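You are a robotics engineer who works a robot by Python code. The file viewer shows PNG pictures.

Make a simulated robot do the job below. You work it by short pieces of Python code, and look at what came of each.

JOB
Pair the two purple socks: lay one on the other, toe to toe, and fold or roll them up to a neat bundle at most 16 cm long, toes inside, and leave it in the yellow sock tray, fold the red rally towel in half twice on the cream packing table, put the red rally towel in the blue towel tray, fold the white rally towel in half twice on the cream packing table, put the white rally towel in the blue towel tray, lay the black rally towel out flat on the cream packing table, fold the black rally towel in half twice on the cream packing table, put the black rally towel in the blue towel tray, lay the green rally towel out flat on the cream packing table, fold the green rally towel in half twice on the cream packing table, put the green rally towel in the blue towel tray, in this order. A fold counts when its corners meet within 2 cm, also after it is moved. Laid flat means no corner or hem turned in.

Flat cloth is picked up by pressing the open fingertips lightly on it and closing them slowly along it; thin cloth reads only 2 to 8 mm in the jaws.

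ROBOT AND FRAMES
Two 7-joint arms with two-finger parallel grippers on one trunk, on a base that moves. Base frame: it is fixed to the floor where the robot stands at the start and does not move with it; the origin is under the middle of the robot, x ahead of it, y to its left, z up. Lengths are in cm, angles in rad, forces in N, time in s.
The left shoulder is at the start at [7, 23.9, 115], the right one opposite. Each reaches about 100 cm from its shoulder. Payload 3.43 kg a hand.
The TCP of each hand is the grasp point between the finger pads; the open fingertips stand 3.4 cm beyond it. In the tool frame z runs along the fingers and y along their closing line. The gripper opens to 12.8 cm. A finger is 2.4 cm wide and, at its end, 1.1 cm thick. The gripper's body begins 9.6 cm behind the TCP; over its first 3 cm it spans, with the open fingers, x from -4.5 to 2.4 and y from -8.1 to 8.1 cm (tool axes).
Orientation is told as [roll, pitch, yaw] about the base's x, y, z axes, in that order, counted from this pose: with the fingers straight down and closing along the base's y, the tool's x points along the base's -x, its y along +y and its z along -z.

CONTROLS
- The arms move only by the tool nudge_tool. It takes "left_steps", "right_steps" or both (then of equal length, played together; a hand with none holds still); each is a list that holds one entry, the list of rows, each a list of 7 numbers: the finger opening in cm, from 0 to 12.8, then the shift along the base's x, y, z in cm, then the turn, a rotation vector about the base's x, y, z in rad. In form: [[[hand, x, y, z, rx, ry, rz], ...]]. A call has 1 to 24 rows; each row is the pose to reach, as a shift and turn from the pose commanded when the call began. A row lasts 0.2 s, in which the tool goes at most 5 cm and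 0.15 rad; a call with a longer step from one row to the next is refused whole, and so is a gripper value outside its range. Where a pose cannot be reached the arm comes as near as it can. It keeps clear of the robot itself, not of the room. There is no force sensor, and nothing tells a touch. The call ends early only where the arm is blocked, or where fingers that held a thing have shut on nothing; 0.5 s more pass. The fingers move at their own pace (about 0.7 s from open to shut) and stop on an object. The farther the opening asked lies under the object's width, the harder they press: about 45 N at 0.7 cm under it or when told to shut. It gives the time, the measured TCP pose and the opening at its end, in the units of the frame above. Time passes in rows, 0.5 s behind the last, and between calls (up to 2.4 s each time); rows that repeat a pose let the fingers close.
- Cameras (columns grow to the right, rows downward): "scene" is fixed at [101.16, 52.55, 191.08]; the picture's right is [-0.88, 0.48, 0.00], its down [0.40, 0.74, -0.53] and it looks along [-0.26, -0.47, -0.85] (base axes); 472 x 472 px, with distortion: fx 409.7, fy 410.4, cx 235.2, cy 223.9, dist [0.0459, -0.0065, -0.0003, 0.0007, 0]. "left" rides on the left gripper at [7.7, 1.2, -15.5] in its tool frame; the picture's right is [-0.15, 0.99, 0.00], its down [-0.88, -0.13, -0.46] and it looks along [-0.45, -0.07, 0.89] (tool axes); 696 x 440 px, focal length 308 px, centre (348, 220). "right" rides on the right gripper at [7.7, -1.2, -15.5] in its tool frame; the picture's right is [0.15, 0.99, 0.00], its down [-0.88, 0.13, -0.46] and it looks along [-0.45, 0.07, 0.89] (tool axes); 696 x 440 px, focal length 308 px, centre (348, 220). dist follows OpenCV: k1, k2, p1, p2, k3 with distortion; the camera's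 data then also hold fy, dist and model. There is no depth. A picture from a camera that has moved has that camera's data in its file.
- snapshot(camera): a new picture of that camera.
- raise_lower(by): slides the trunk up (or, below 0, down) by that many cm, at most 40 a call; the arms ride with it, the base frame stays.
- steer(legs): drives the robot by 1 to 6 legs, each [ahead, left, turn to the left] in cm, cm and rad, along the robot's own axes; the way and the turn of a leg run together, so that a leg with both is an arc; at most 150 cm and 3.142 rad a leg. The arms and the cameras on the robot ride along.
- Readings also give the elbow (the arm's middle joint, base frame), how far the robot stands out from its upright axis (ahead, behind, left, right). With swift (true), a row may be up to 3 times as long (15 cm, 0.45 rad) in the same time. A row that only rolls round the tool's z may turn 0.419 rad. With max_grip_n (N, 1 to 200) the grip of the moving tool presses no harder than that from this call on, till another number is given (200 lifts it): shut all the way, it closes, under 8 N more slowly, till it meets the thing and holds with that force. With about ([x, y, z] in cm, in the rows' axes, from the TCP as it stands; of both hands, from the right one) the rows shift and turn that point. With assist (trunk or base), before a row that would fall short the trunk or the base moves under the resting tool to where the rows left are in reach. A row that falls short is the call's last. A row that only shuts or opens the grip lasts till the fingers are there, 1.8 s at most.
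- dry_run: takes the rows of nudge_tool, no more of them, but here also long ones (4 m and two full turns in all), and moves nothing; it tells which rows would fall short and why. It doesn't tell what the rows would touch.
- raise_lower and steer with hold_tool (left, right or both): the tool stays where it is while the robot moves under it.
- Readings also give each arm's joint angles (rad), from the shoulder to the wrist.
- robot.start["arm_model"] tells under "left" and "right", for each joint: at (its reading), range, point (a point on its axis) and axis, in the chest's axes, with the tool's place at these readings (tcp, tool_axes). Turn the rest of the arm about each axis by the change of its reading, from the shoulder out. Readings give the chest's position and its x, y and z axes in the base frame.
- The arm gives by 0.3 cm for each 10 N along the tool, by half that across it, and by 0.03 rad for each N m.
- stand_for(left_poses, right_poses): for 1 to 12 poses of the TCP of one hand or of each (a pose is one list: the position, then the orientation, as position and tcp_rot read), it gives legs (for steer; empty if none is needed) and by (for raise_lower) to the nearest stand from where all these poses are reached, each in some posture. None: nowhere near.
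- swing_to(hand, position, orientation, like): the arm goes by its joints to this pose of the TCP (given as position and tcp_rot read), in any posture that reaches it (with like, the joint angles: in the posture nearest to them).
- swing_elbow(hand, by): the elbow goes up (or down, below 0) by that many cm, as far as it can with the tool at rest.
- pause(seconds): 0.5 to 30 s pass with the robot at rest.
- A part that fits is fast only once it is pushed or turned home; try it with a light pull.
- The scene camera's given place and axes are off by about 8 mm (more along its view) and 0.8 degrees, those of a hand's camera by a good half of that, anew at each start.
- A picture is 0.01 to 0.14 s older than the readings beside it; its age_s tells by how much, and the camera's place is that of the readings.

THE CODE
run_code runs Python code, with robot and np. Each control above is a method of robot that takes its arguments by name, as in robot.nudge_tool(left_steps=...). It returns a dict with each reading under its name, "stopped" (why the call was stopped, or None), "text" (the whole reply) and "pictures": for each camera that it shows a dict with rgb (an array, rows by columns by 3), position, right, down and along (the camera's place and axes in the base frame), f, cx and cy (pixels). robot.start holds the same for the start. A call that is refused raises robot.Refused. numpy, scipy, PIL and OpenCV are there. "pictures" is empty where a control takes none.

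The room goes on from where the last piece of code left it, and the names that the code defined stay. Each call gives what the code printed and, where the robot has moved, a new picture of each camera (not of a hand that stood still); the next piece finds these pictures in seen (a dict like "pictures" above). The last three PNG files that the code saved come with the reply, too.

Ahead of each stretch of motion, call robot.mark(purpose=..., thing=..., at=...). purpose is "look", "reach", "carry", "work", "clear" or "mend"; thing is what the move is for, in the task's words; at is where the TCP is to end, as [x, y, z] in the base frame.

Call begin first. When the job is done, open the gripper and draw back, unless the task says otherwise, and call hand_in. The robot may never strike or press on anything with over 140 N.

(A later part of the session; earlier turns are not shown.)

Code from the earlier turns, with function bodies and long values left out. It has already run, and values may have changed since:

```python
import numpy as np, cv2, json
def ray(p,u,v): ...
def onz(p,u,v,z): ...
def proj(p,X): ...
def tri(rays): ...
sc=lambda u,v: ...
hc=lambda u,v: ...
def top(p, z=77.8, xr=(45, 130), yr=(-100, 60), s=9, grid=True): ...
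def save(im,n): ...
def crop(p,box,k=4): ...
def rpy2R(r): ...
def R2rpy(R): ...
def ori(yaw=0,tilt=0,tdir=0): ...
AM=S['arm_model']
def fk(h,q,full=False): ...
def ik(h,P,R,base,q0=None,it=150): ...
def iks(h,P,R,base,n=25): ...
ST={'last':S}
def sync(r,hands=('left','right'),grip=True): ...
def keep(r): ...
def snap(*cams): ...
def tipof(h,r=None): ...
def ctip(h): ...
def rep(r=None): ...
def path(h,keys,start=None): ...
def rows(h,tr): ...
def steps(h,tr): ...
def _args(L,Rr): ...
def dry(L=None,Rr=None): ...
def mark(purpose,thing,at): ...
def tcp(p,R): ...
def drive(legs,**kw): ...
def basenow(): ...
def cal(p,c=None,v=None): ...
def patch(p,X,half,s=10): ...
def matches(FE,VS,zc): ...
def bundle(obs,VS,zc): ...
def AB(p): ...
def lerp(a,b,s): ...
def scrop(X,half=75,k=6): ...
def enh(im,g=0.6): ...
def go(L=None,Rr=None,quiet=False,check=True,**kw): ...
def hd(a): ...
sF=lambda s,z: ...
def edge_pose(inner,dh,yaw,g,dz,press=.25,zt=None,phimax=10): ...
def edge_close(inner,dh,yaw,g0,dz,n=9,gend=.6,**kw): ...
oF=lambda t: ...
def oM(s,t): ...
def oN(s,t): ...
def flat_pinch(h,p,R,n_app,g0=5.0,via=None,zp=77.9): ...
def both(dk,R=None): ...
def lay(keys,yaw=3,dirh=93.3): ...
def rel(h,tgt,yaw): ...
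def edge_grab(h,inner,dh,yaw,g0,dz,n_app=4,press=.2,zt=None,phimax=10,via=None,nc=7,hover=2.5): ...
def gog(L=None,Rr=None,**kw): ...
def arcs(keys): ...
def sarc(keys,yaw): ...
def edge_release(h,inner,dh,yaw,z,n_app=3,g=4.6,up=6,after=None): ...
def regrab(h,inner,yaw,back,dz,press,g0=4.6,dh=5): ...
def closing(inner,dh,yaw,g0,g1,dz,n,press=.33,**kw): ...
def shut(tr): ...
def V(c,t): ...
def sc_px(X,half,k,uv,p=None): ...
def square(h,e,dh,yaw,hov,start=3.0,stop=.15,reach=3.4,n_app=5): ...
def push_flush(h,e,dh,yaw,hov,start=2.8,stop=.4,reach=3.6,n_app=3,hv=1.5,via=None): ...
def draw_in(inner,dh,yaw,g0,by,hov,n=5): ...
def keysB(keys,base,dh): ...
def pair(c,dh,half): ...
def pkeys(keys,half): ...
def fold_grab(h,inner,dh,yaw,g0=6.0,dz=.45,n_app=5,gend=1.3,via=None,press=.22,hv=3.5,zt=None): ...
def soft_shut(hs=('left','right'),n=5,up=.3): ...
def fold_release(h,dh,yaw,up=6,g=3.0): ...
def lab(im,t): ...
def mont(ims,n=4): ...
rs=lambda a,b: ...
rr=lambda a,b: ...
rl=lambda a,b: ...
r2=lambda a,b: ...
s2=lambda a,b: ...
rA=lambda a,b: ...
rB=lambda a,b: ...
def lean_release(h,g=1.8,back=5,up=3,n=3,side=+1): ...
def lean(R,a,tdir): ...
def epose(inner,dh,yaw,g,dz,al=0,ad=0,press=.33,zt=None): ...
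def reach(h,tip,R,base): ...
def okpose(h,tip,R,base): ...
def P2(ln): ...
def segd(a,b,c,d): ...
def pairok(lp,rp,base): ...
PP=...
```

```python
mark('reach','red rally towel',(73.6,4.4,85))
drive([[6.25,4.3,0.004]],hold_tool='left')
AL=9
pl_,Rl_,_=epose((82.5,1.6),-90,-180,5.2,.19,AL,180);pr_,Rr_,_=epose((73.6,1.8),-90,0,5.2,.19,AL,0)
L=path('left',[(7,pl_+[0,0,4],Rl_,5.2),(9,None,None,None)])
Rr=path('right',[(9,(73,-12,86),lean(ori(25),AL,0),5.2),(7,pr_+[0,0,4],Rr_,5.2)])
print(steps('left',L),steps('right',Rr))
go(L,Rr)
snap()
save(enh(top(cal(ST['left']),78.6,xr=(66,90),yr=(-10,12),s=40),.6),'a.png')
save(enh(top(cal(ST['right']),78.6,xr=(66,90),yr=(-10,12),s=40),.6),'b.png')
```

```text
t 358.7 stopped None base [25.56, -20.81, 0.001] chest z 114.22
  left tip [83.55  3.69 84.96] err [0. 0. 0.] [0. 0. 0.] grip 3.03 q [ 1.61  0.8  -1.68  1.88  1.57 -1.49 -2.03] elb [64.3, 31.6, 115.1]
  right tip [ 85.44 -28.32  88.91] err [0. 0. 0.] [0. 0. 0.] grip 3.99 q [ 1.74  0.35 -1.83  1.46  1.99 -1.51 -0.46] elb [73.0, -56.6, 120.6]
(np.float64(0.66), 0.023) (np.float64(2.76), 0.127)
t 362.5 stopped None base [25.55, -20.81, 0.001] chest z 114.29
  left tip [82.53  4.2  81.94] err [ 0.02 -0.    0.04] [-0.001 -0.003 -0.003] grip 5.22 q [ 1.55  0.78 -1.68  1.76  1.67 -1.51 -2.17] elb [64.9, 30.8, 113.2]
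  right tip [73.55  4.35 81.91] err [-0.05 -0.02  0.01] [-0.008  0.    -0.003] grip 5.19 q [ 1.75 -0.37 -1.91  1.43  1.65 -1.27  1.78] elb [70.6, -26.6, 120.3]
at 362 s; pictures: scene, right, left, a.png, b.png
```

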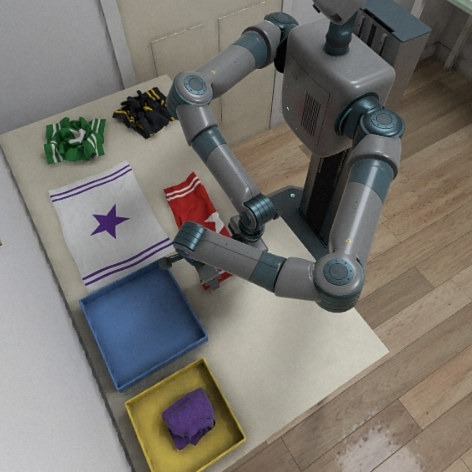

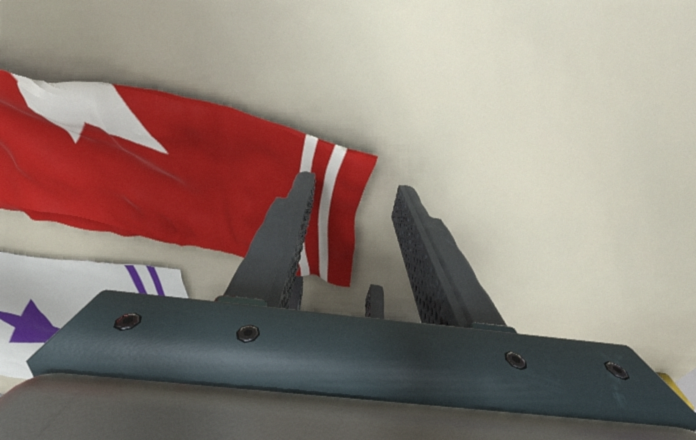

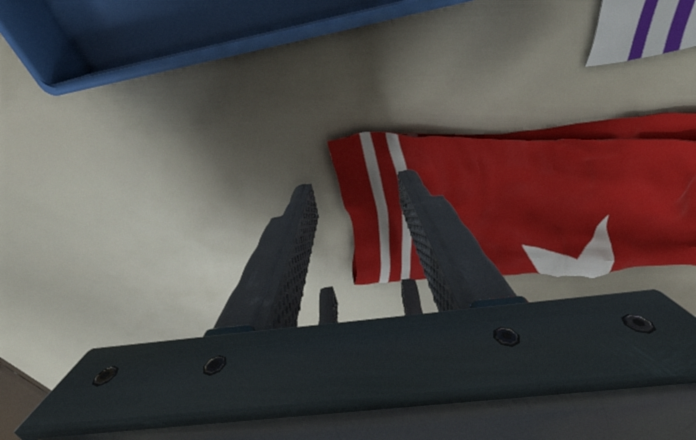

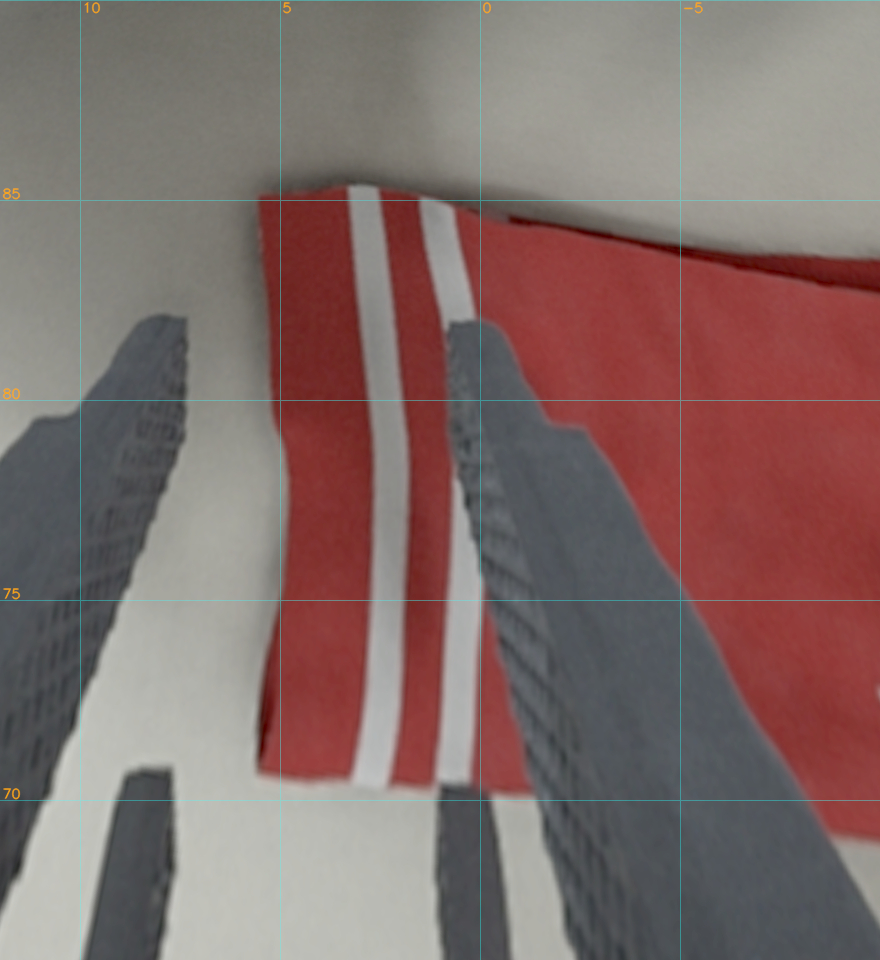

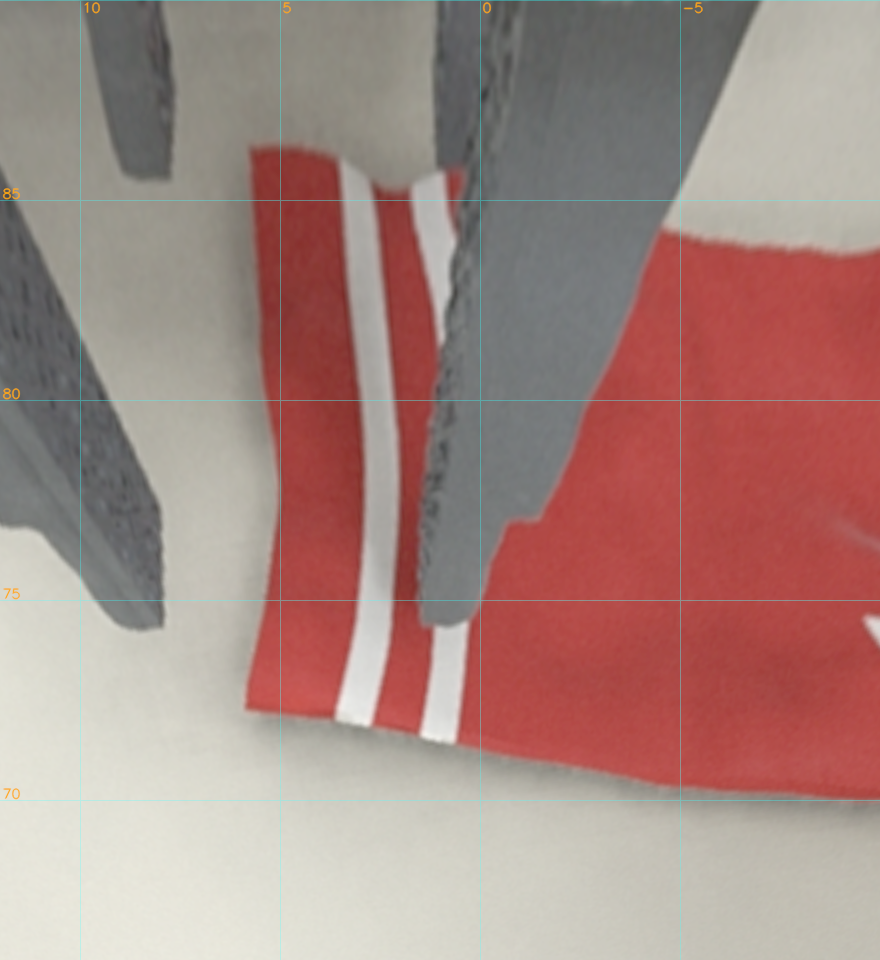

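```python
def egrab(h,inner,dh,yaw,g0,dz,al=0,ad=0,nd=4,nc=7,press=.33,via=None):
    P=lambda g:epose(inner,dh,yaw,g,dz,al,ad,press)
    p0,R0,_=P(g0)
    tr=path(h,(via or [])+[(nd,p0,R0,g0)])
    tr+=[P(g) for g in np.linspace(g0,.6,nc+1)[1:]]
    p,R,_=tr[-1]
    return tr+[(p+[0,0,.02],R,0.0),(p+[0,0,.3],R,0.0)]
mark('reach','red rally towel',(73.8,2,81.3))
L=egrab('left',(82.7,1.6),-90,-180,5.2,.19,AL,180);Rr=egrab('right',(73.8,1.9),-90,0,5.2,.19,AL,0)
go(L,Rr,max_grip_n=20)
snap()
save(np.hstack([enh(crop(ST['left'],(240,80,480,300),4)),enh(crop(ST['right'],(240,80,480,300),4))]),'a.png')
```

```text
t 367.0 stopped None base [25.55, -20.82, 0.001] chest z 114.26
  left tip [82.7   1.88 78.4 ] err [ 0.   -0.02  0.15] [ 0.001 -0.     0.003] grip 0.33 q [ 1.46  0.76 -1.66  1.73  1.66 -1.42 -2.18] elb [65.1, 30.3, 110.5]
  right tip [73.75  2.19 78.31] err [-0.04  0.01  0.06] [-0.006  0.002 -0.003] grip 0.33 q [ 1.66 -0.37 -1.93  1.4   1.59 -1.35  1.78] elb [70.9, -26.59, 116.7]
at 367 s; pictures: scene, right, left, a.png
```

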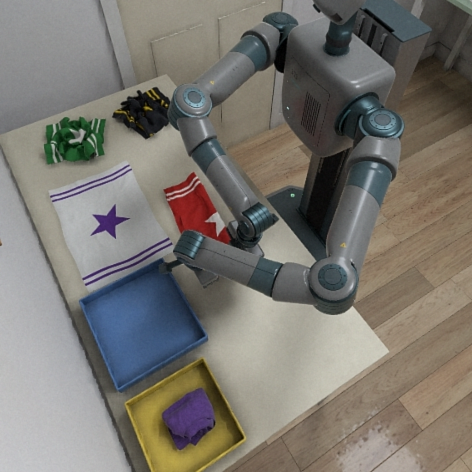

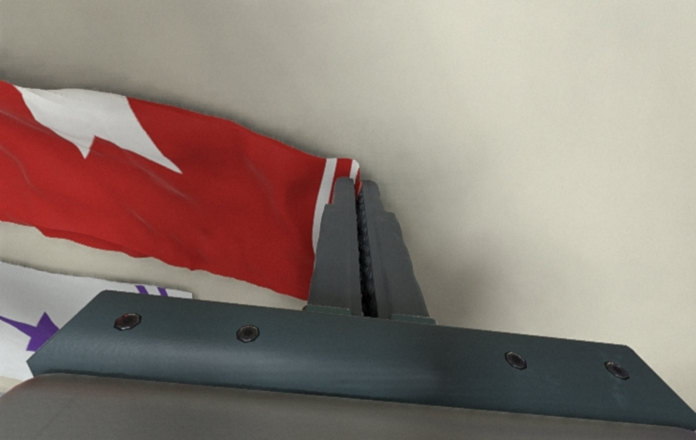

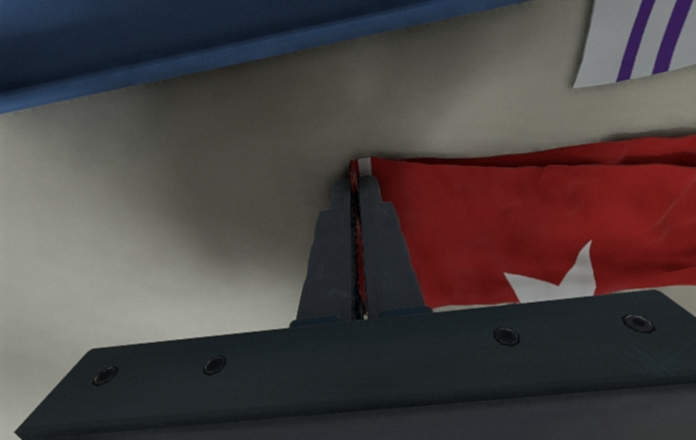

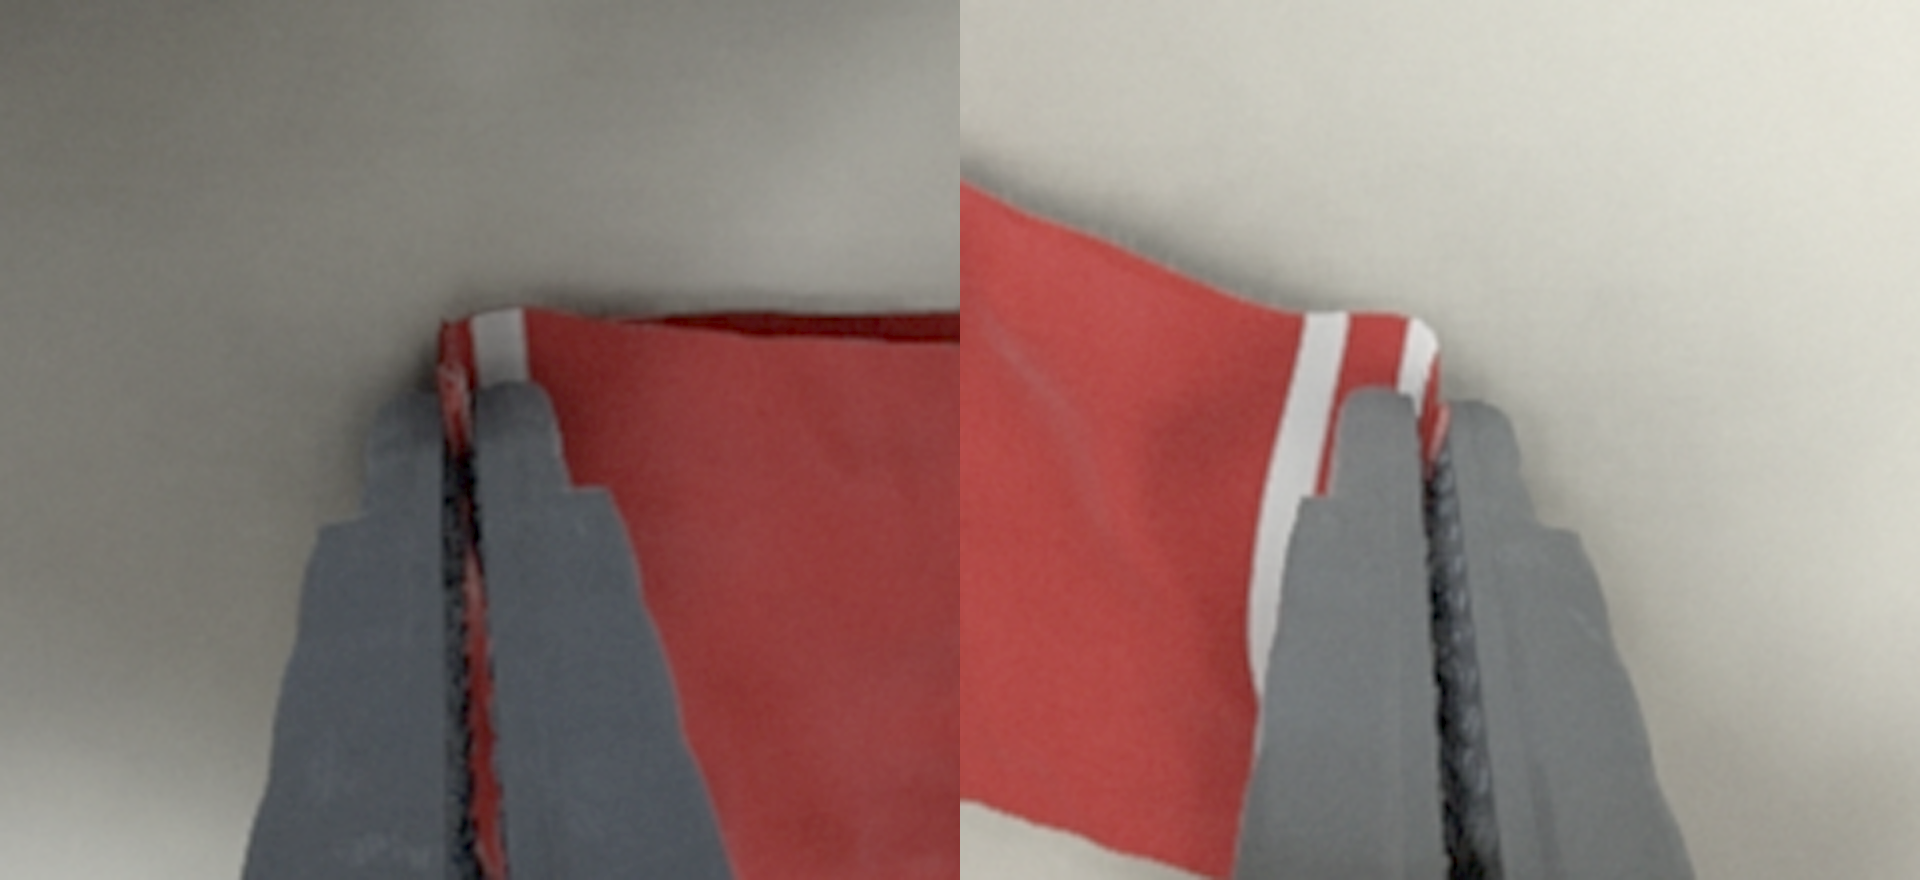

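```python
mark('work','red rally towel',(70,-29,85))
ks=[(4,-3.5,84.5,0,10),(6,-14,91.3,5,13),(4,-21.5,87.3,16,13),(5,-28,82.3,26,13)]
L=path('left',[(n,(82.7+(y-1.9)*4.1/33,y,z),lean(ori(-180,ln,90),a,180),None) for n,y,z,ln,a in ks])
Rr=path('right',[(n,(73.8+(y-1.9)*4.1/33,y-.4,z+.3),lean(ori(0,ln,90),a-1,0),None) for n,y,z,ln,a in ks])
print(steps('left',L),steps('right',Rr))
go(L,Rr,max_grip_n=20)
snap()
save(np.hstack([enh(crop(ST['left'],(220,60,500,320),3)),enh(crop(ST['right'],(220,60,500,320),3))]),'a.png')
save(enh(top(cal(ST['left']),79,xr=(64,88),yr=(-42,-10),s=32),.6),'b.png')
save(enh(top(cal(ST['right']),79,xr=(64,88),yr=(-42,-10),s=32),.6),'c.png')
```

```text
(np.float64(2.48), 0.048) (np.float64(2.48), 0.048)
t 372.2 stopped None base [25.55, -20.82, 0.001] chest z 114.31
  left tip [ 79.   -28.1   82.34] err [-0.   -0.1   0.04] [-0.002 -0.005 -0.   ] grip 0.33 q [ 1.57 -0.2  -1.82  1.17  1.77 -1.83 -1.84] elb [73.5, -8.4, 113.6]
  right tip [ 70.04 -28.52  82.6 ] err [-0.05 -0.12  0.  ] [ 0.     0.    -0.005] grip 0.33 q [ 1.63  0.78 -1.93  2.44  1.05 -0.92  1.76] elb [64.7, -72.8, 115.2]
at 372 s; pictures: scene, right, left, a.png, b.png, c.png
```

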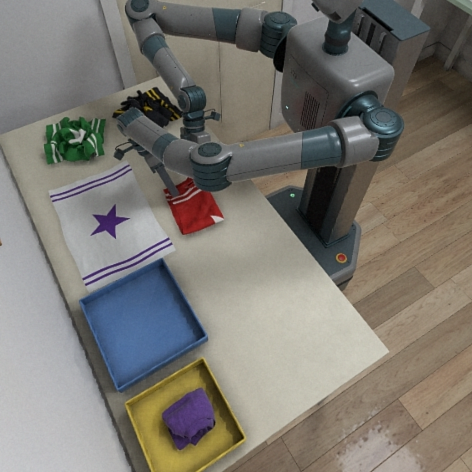

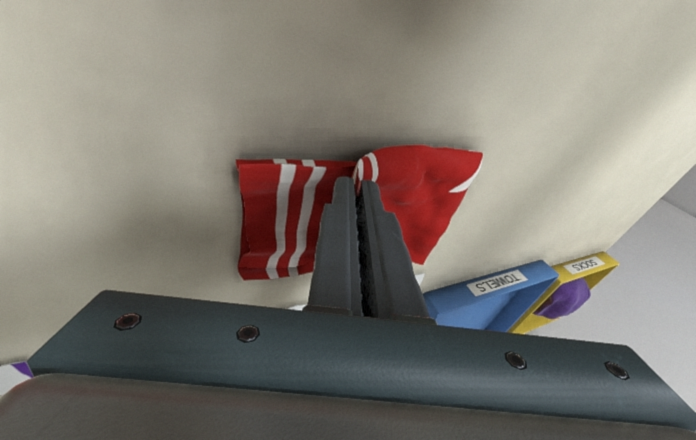

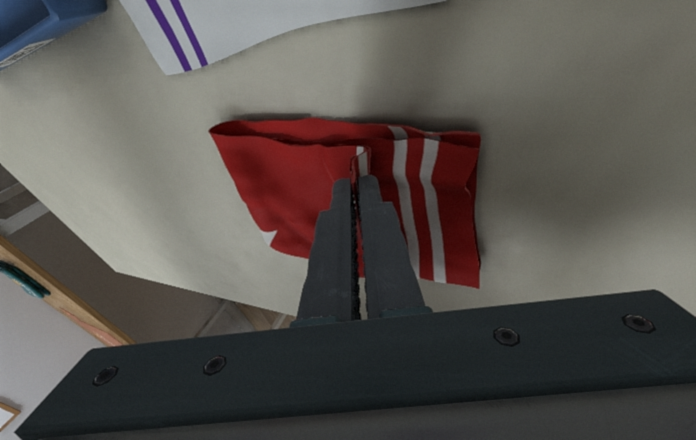

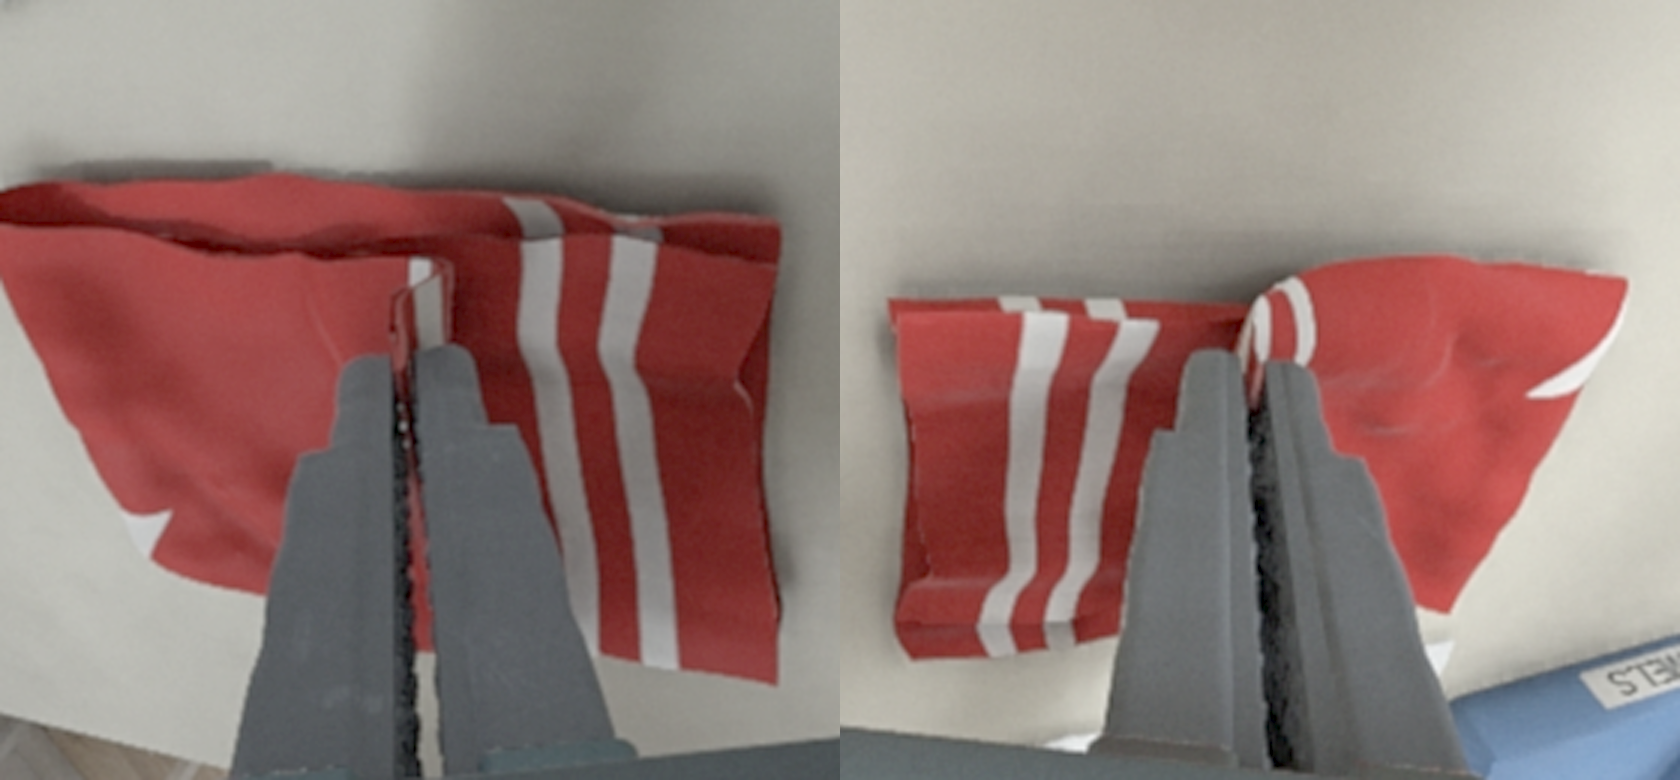

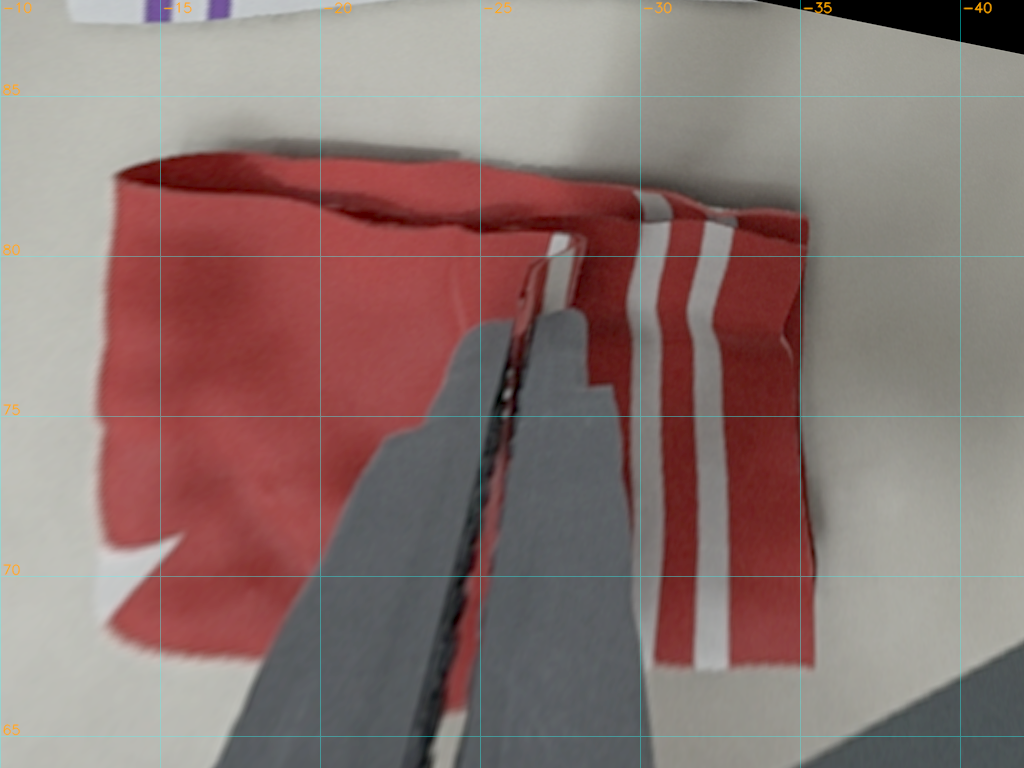

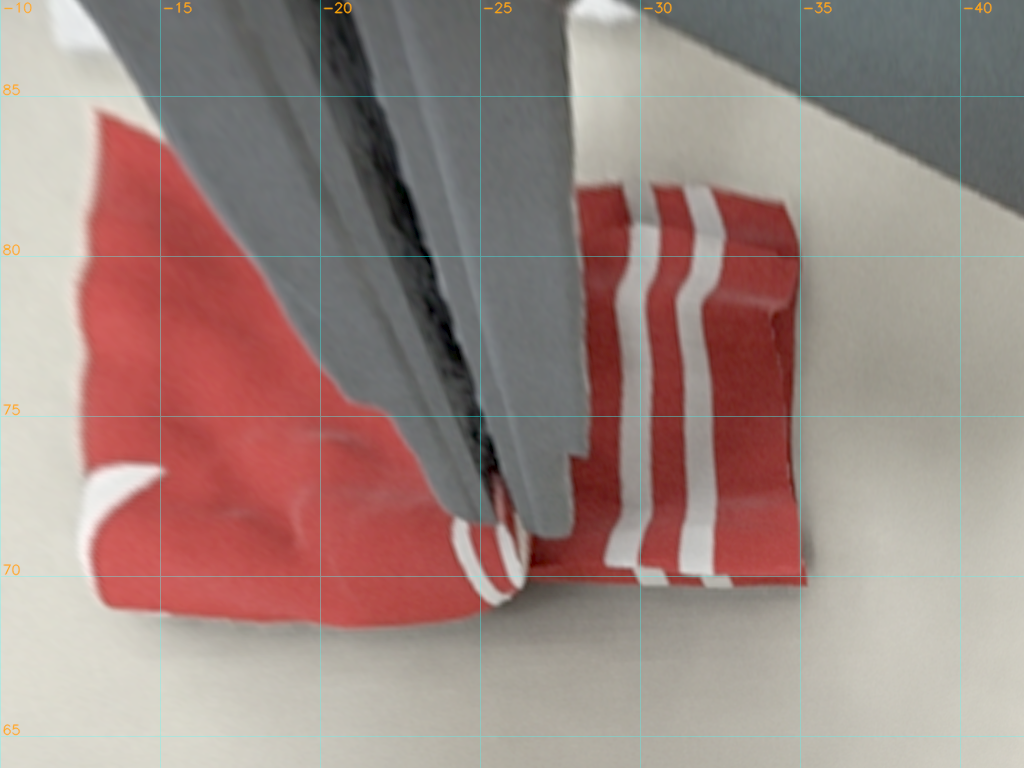

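```python
mark('work','red rally towel',(70.3,-33,84.5))
L=path('left',[(5,(78.9,-31.2,80.1),lean(ori(-180,28,90),13,180),None)])
Rr=path('right',[(5,(70.3,-31.8,81.4),lean(ori(0,28,90),10,0),None)])
go(L,Rr,max_grip_n=20,quiet=True)
snap('left','right')
save(np.hstack([enh(crop(ST['left'],(220,60,500,320),3)),enh(crop(ST['right'],(220,60,500,320),3))]),'a.png')
save(enh(top(cal(ST['left']),79.5,xr=(64,88),yr=(-42,-10),s=32),.6),'b.png')
```

```text
at 374 s; pictures: scene, right, left, a.png, b.png
```

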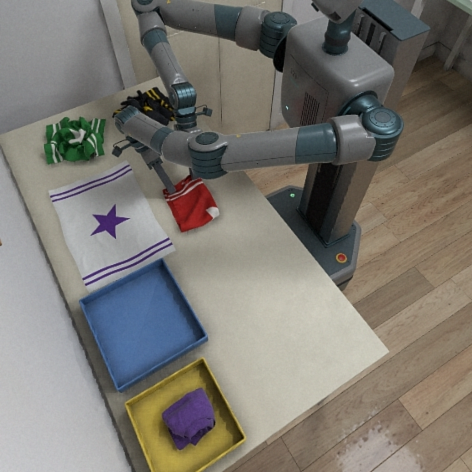

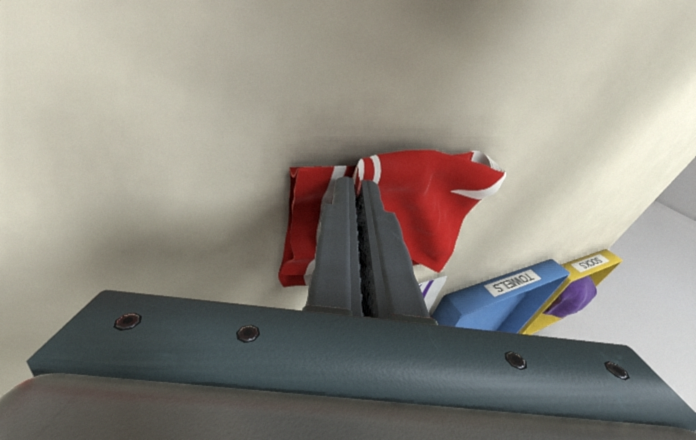

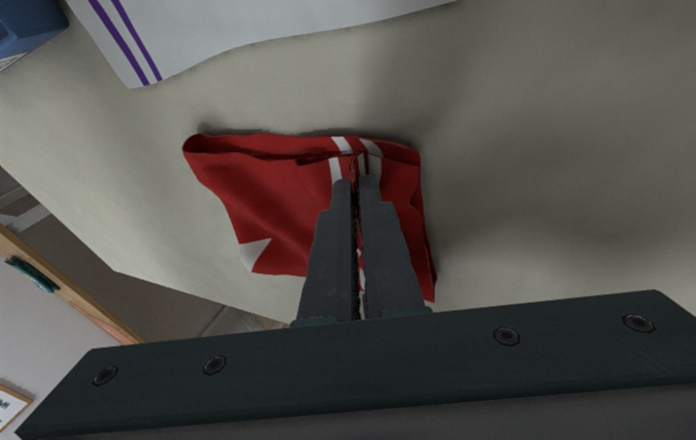

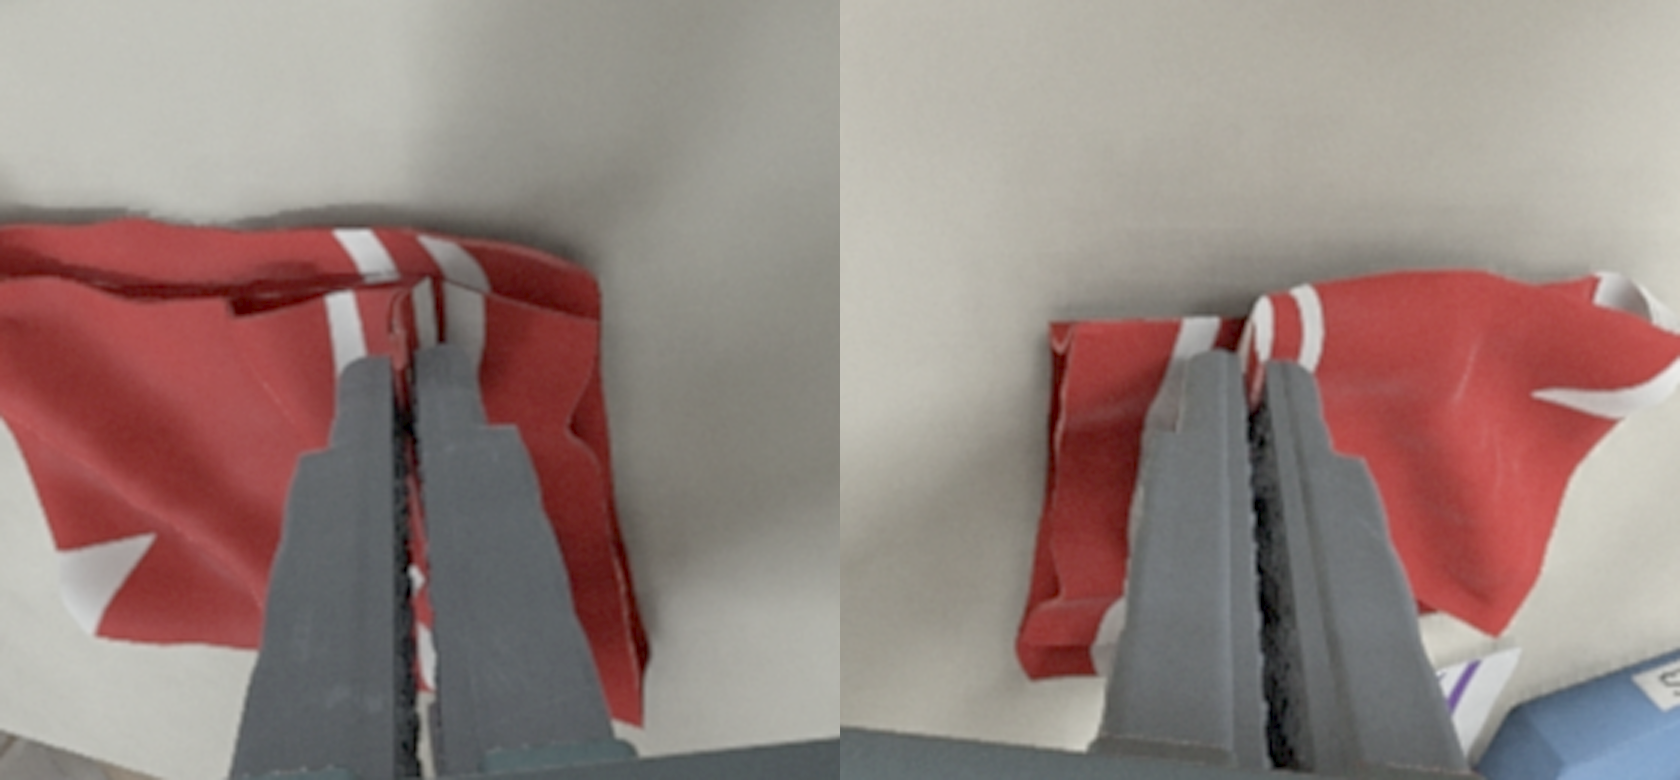

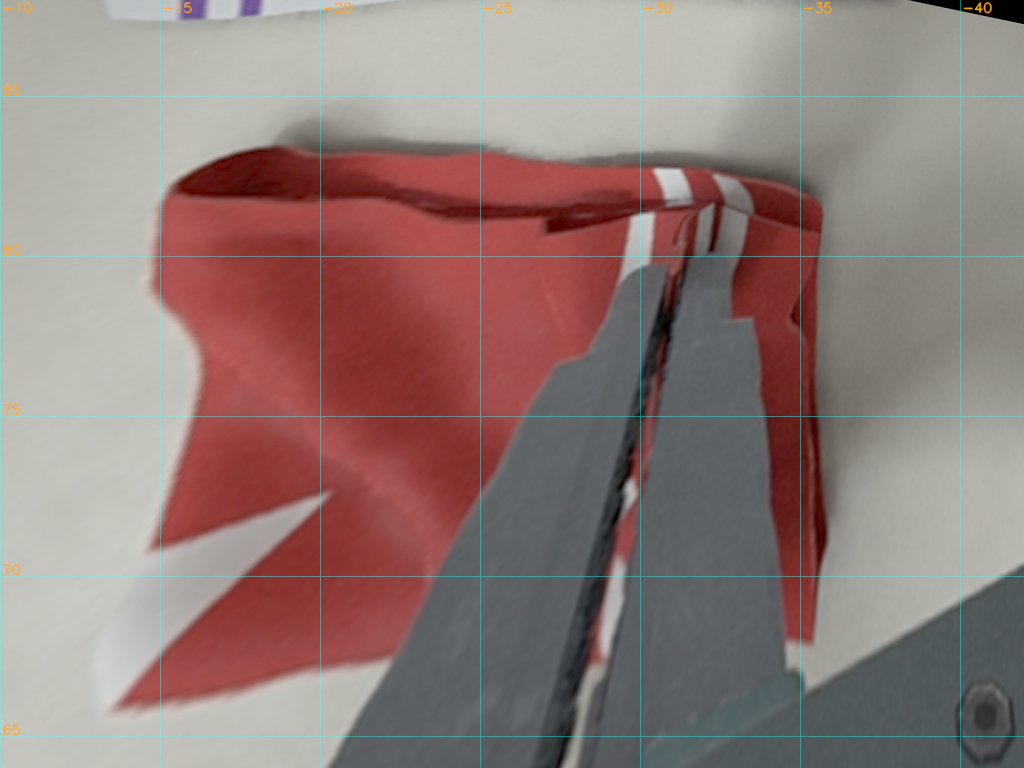

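```python
mark('clear','red rally towel',(70,-36,91))
L=path('left',lean_release('left',back=4.5,up=2.5)+[(4,(80,-32,89),lean(ori(-180,12,90),15,180),4)])
Rr=path('right',lean_release('right',back=4.5,up=2.5)+[(4,(70,-33,90),lean(ori(0,12,90),10,0),4)])
go(L,Rr)
snap()
save(np.hstack([enh(crop(ST['left'],(220,60,500,320),3)),enh(crop(ST['right'],(220,60,500,320),3))]),'a.png')
save(enh(top(cal(ST['left']),79.3,xr=(64,88),yr=(-42,-10),s=36),.6),'b.png')
save(enh(top(cal(ST['right']),79.3,xr=(64,88),yr=(-42,-10),s=36),.6),'c.png')
```

```text
t 377.3 stopped None base [25.55, -20.81, 0.001] chest z 114.13
  left tip [ 80.06 -31.92  88.93] err [ 0.06  0.07 -0.07] [0.005 0.001 0.   ] grip 3.99 q [ 1.64 -0.14 -1.67  1.16  1.87 -1.77 -1.87] elb [74.0, -6.1, 116.9]
  right tip [ 69.92 -32.99  89.99] err [-0.07  0.01 -0.01] [-0.     0.001  0.002] grip 4.02 q [ 1.94  0.73 -1.93  2.44  1.45 -1.11  1.71] elb [64.29, -71.0, 125.2]
at 377 s; pictures: scene, right, left, a.png, b.png, c.png
```

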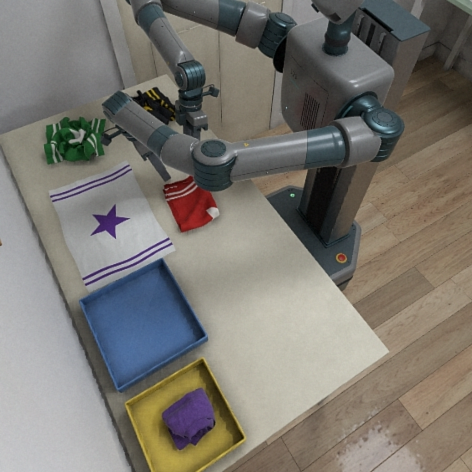

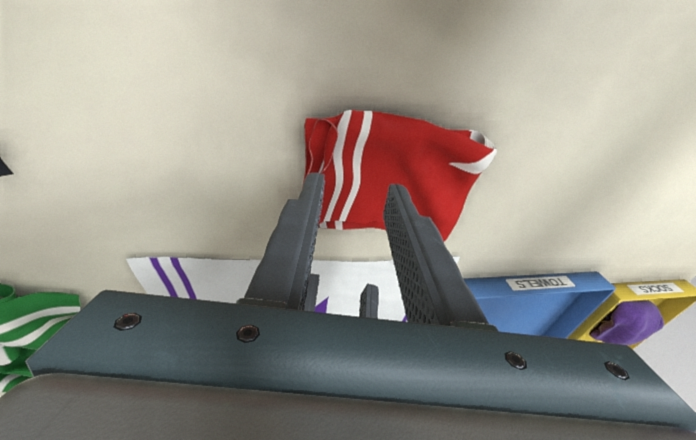

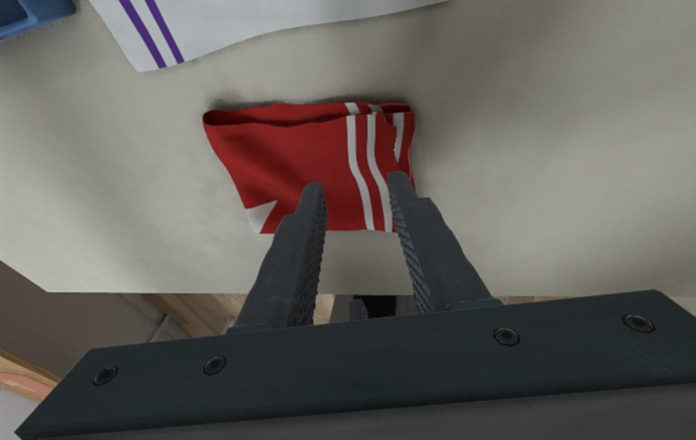

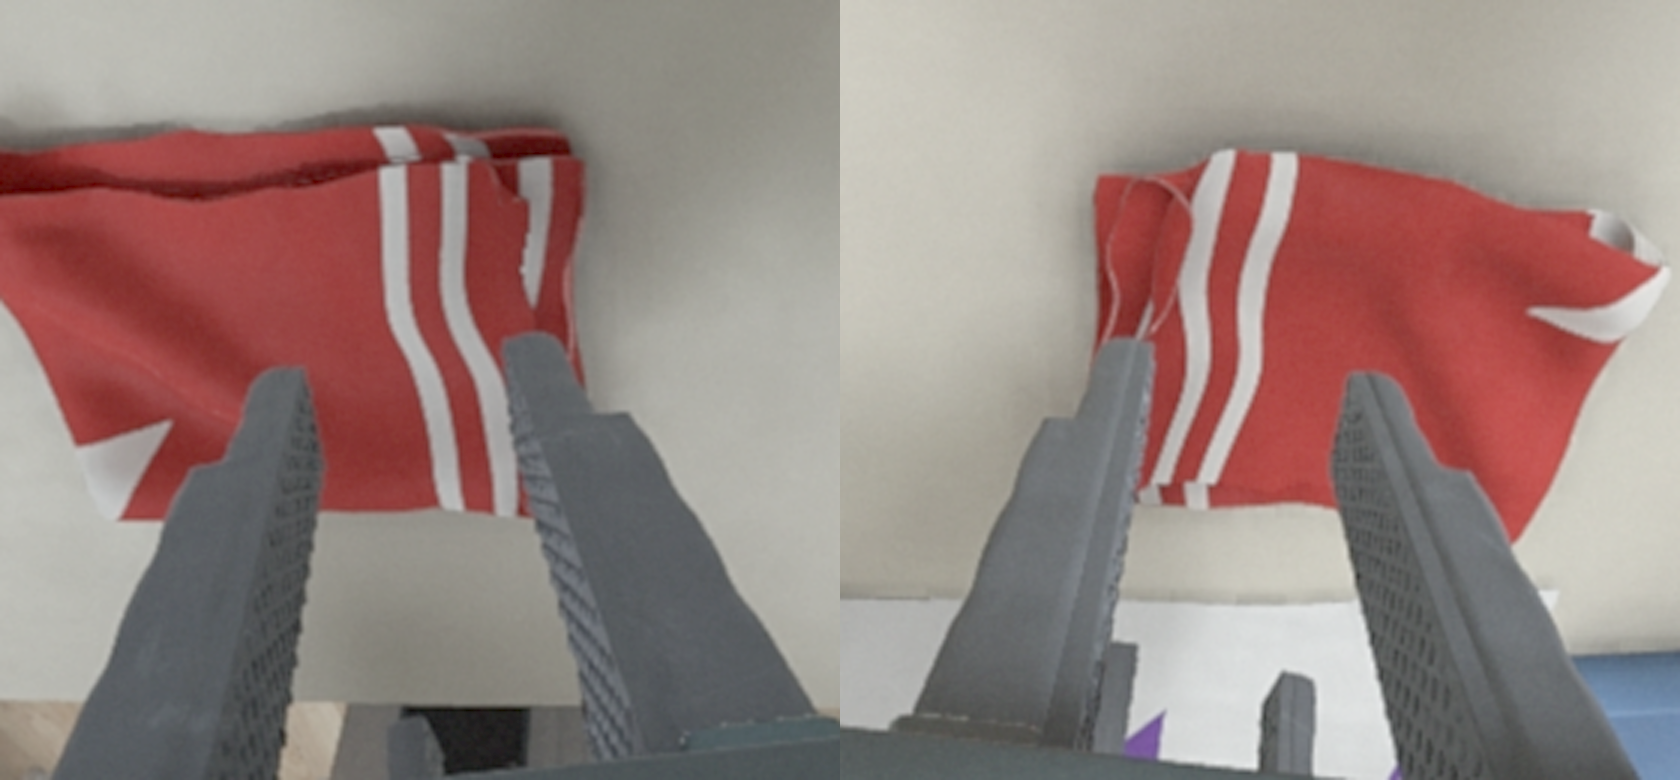

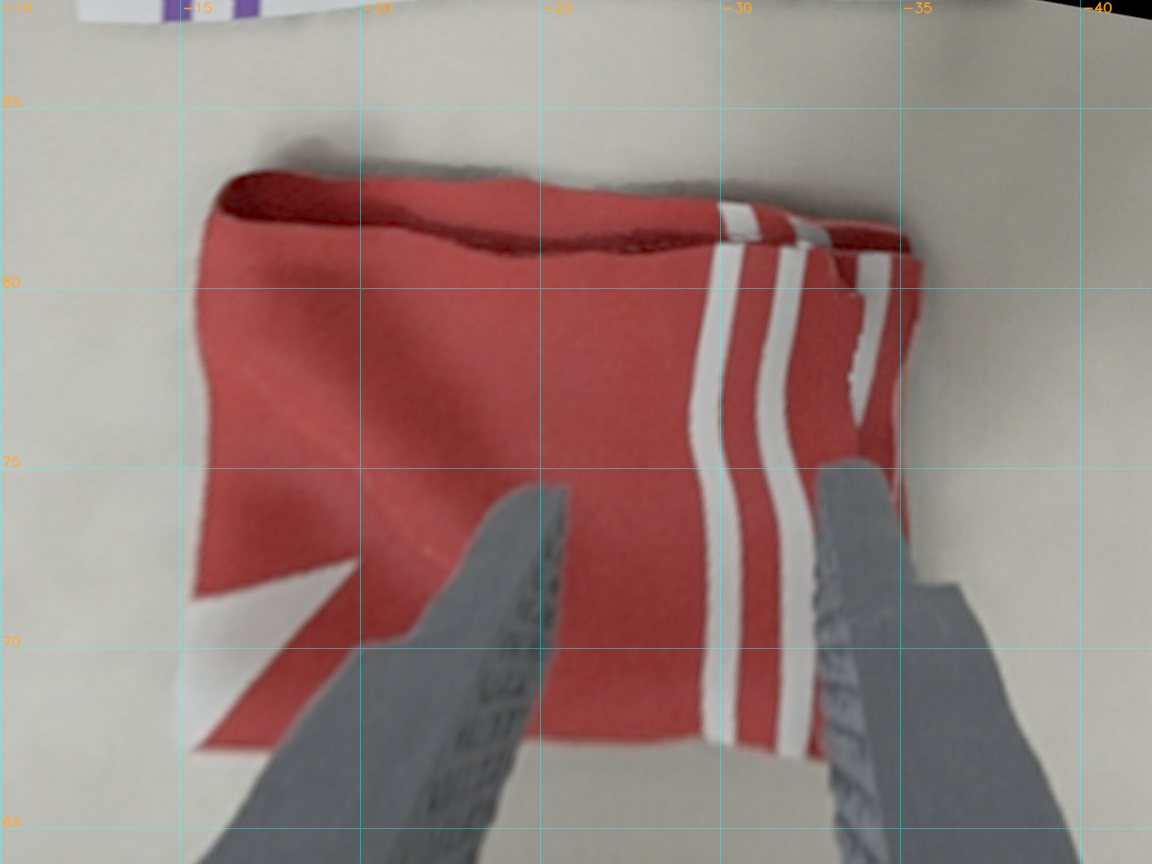

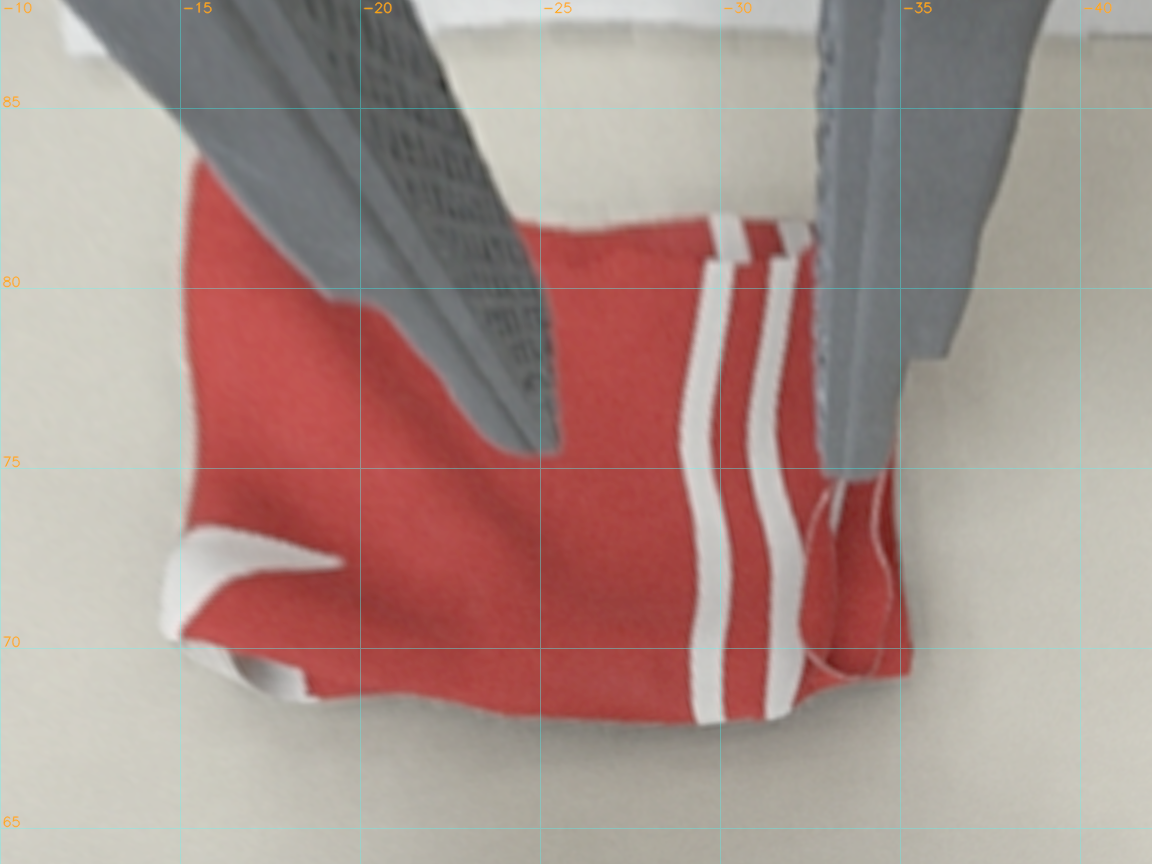

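```python
save(enh(crop(ST['left'],(360,90,430,180),12),.5),'a.png')
save(enh(scrop((78,-31,79),22,22),.6),'b.png')
print(cal(ST['left'])['position'],cal(ST['right'])['position'])
```

```text
[ 92.04312564 -36.54111248 104.35199193] [ 59.40681662 -38.24054867 106.61758839]
at 377 s; pictures: a.png, b.png
```

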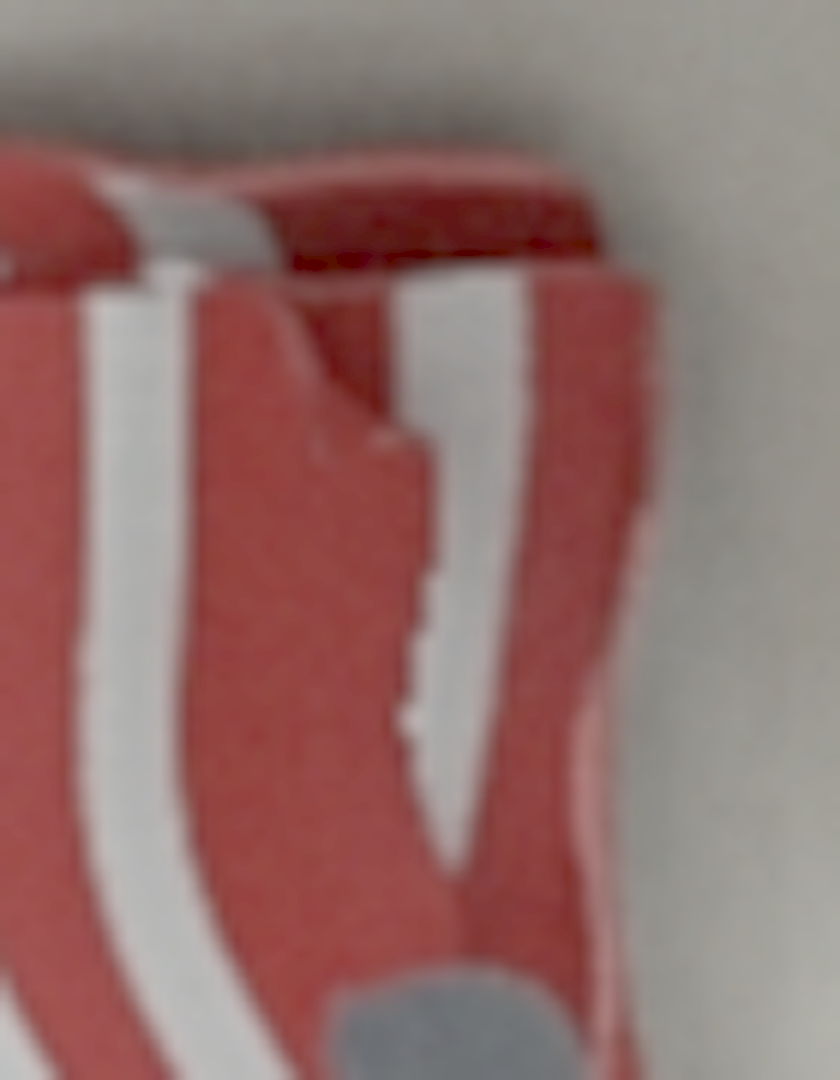

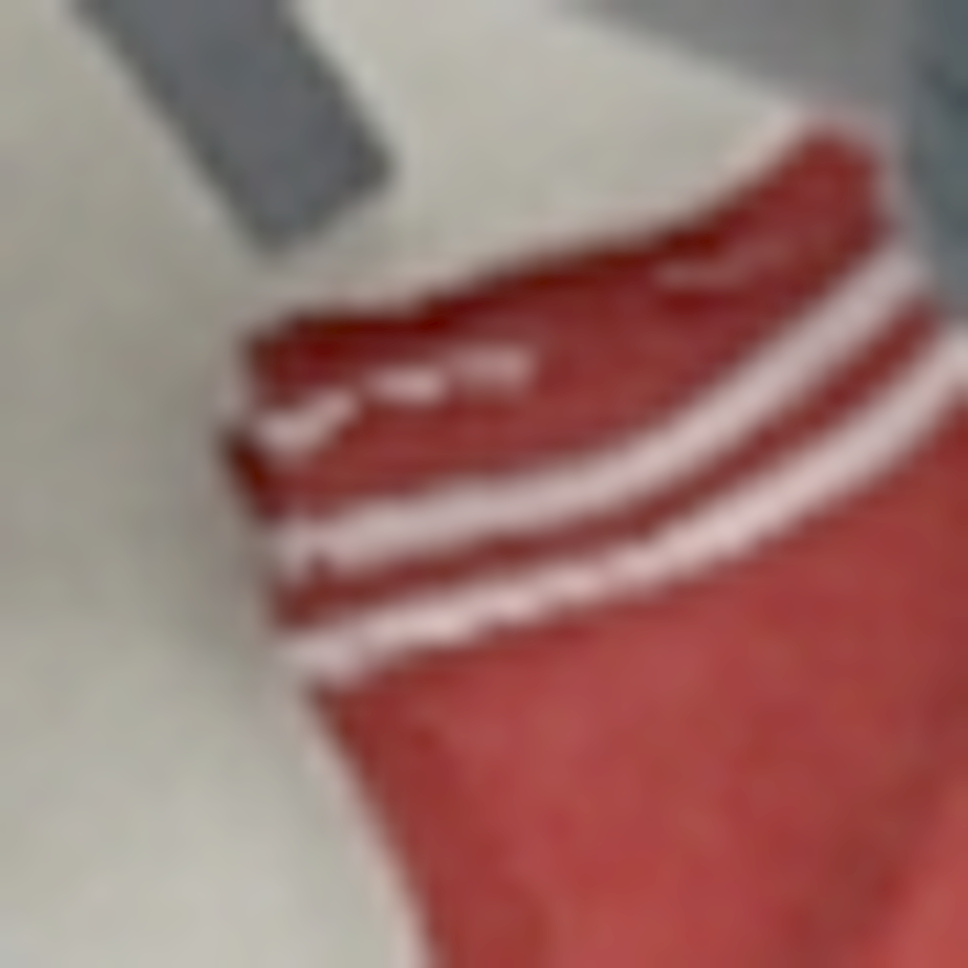

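```python
pl=cal(ST['left']);ps=cal(ST['scene'])
u0,v0=proj(ps,(78,-31,79));u0=int(u0)-22;v0=int(v0)-22
S_=lambda a,b:ray(ps,u0+a/22-.48,v0+b/22-.48)
L_=lambda a,b:ray(pl,360+a/12-.46,90+b/12-.46)
print('C4',tri([L_(657,275),S_(240,345)]))
print('C2',tri([L_(585,175),S_(222,430)]))
print('top s1',tri([L_(140,285),S_(285,560)]))
print('2nd s1',tri([L_(460,265),S_(262,440)]))
for z in (79.5,80,80.5,81,81.5):
    o,d=L_(425,440);X=o+d*(z-o[2])/d[2];print(X.round(1),((proj(ps,X)-[u0,v0]+.48)*22).round())
```

```text
C4 (array([ 80.56691988, -35.69062411,  79.28946991]), [0.22, 0.22])
C2 (array([ 81.12843765, -35.14999015,  78.3327326 ]), [0.03, 0.03])
top s1 (array([ 81.20453536, -31.98897156,  78.96778345]), [0.17, 0.17])
2nd s1 (array([ 80.77242673, -34.27918938,  78.82275766]), [0.05, 0.05])
[ 79.9 -34.   79.5] [315. 408.]
[ 80.1 -34.   80. ] [294. 392.]
[ 80.4 -34.1  80.5] [274. 376.]
[ 80.6 -34.1  81. ] [253. 359.]
[ 80.9 -34.2  81.5] [232. 343.]
at 377 s; pictures: none, as the robot has not moved
```

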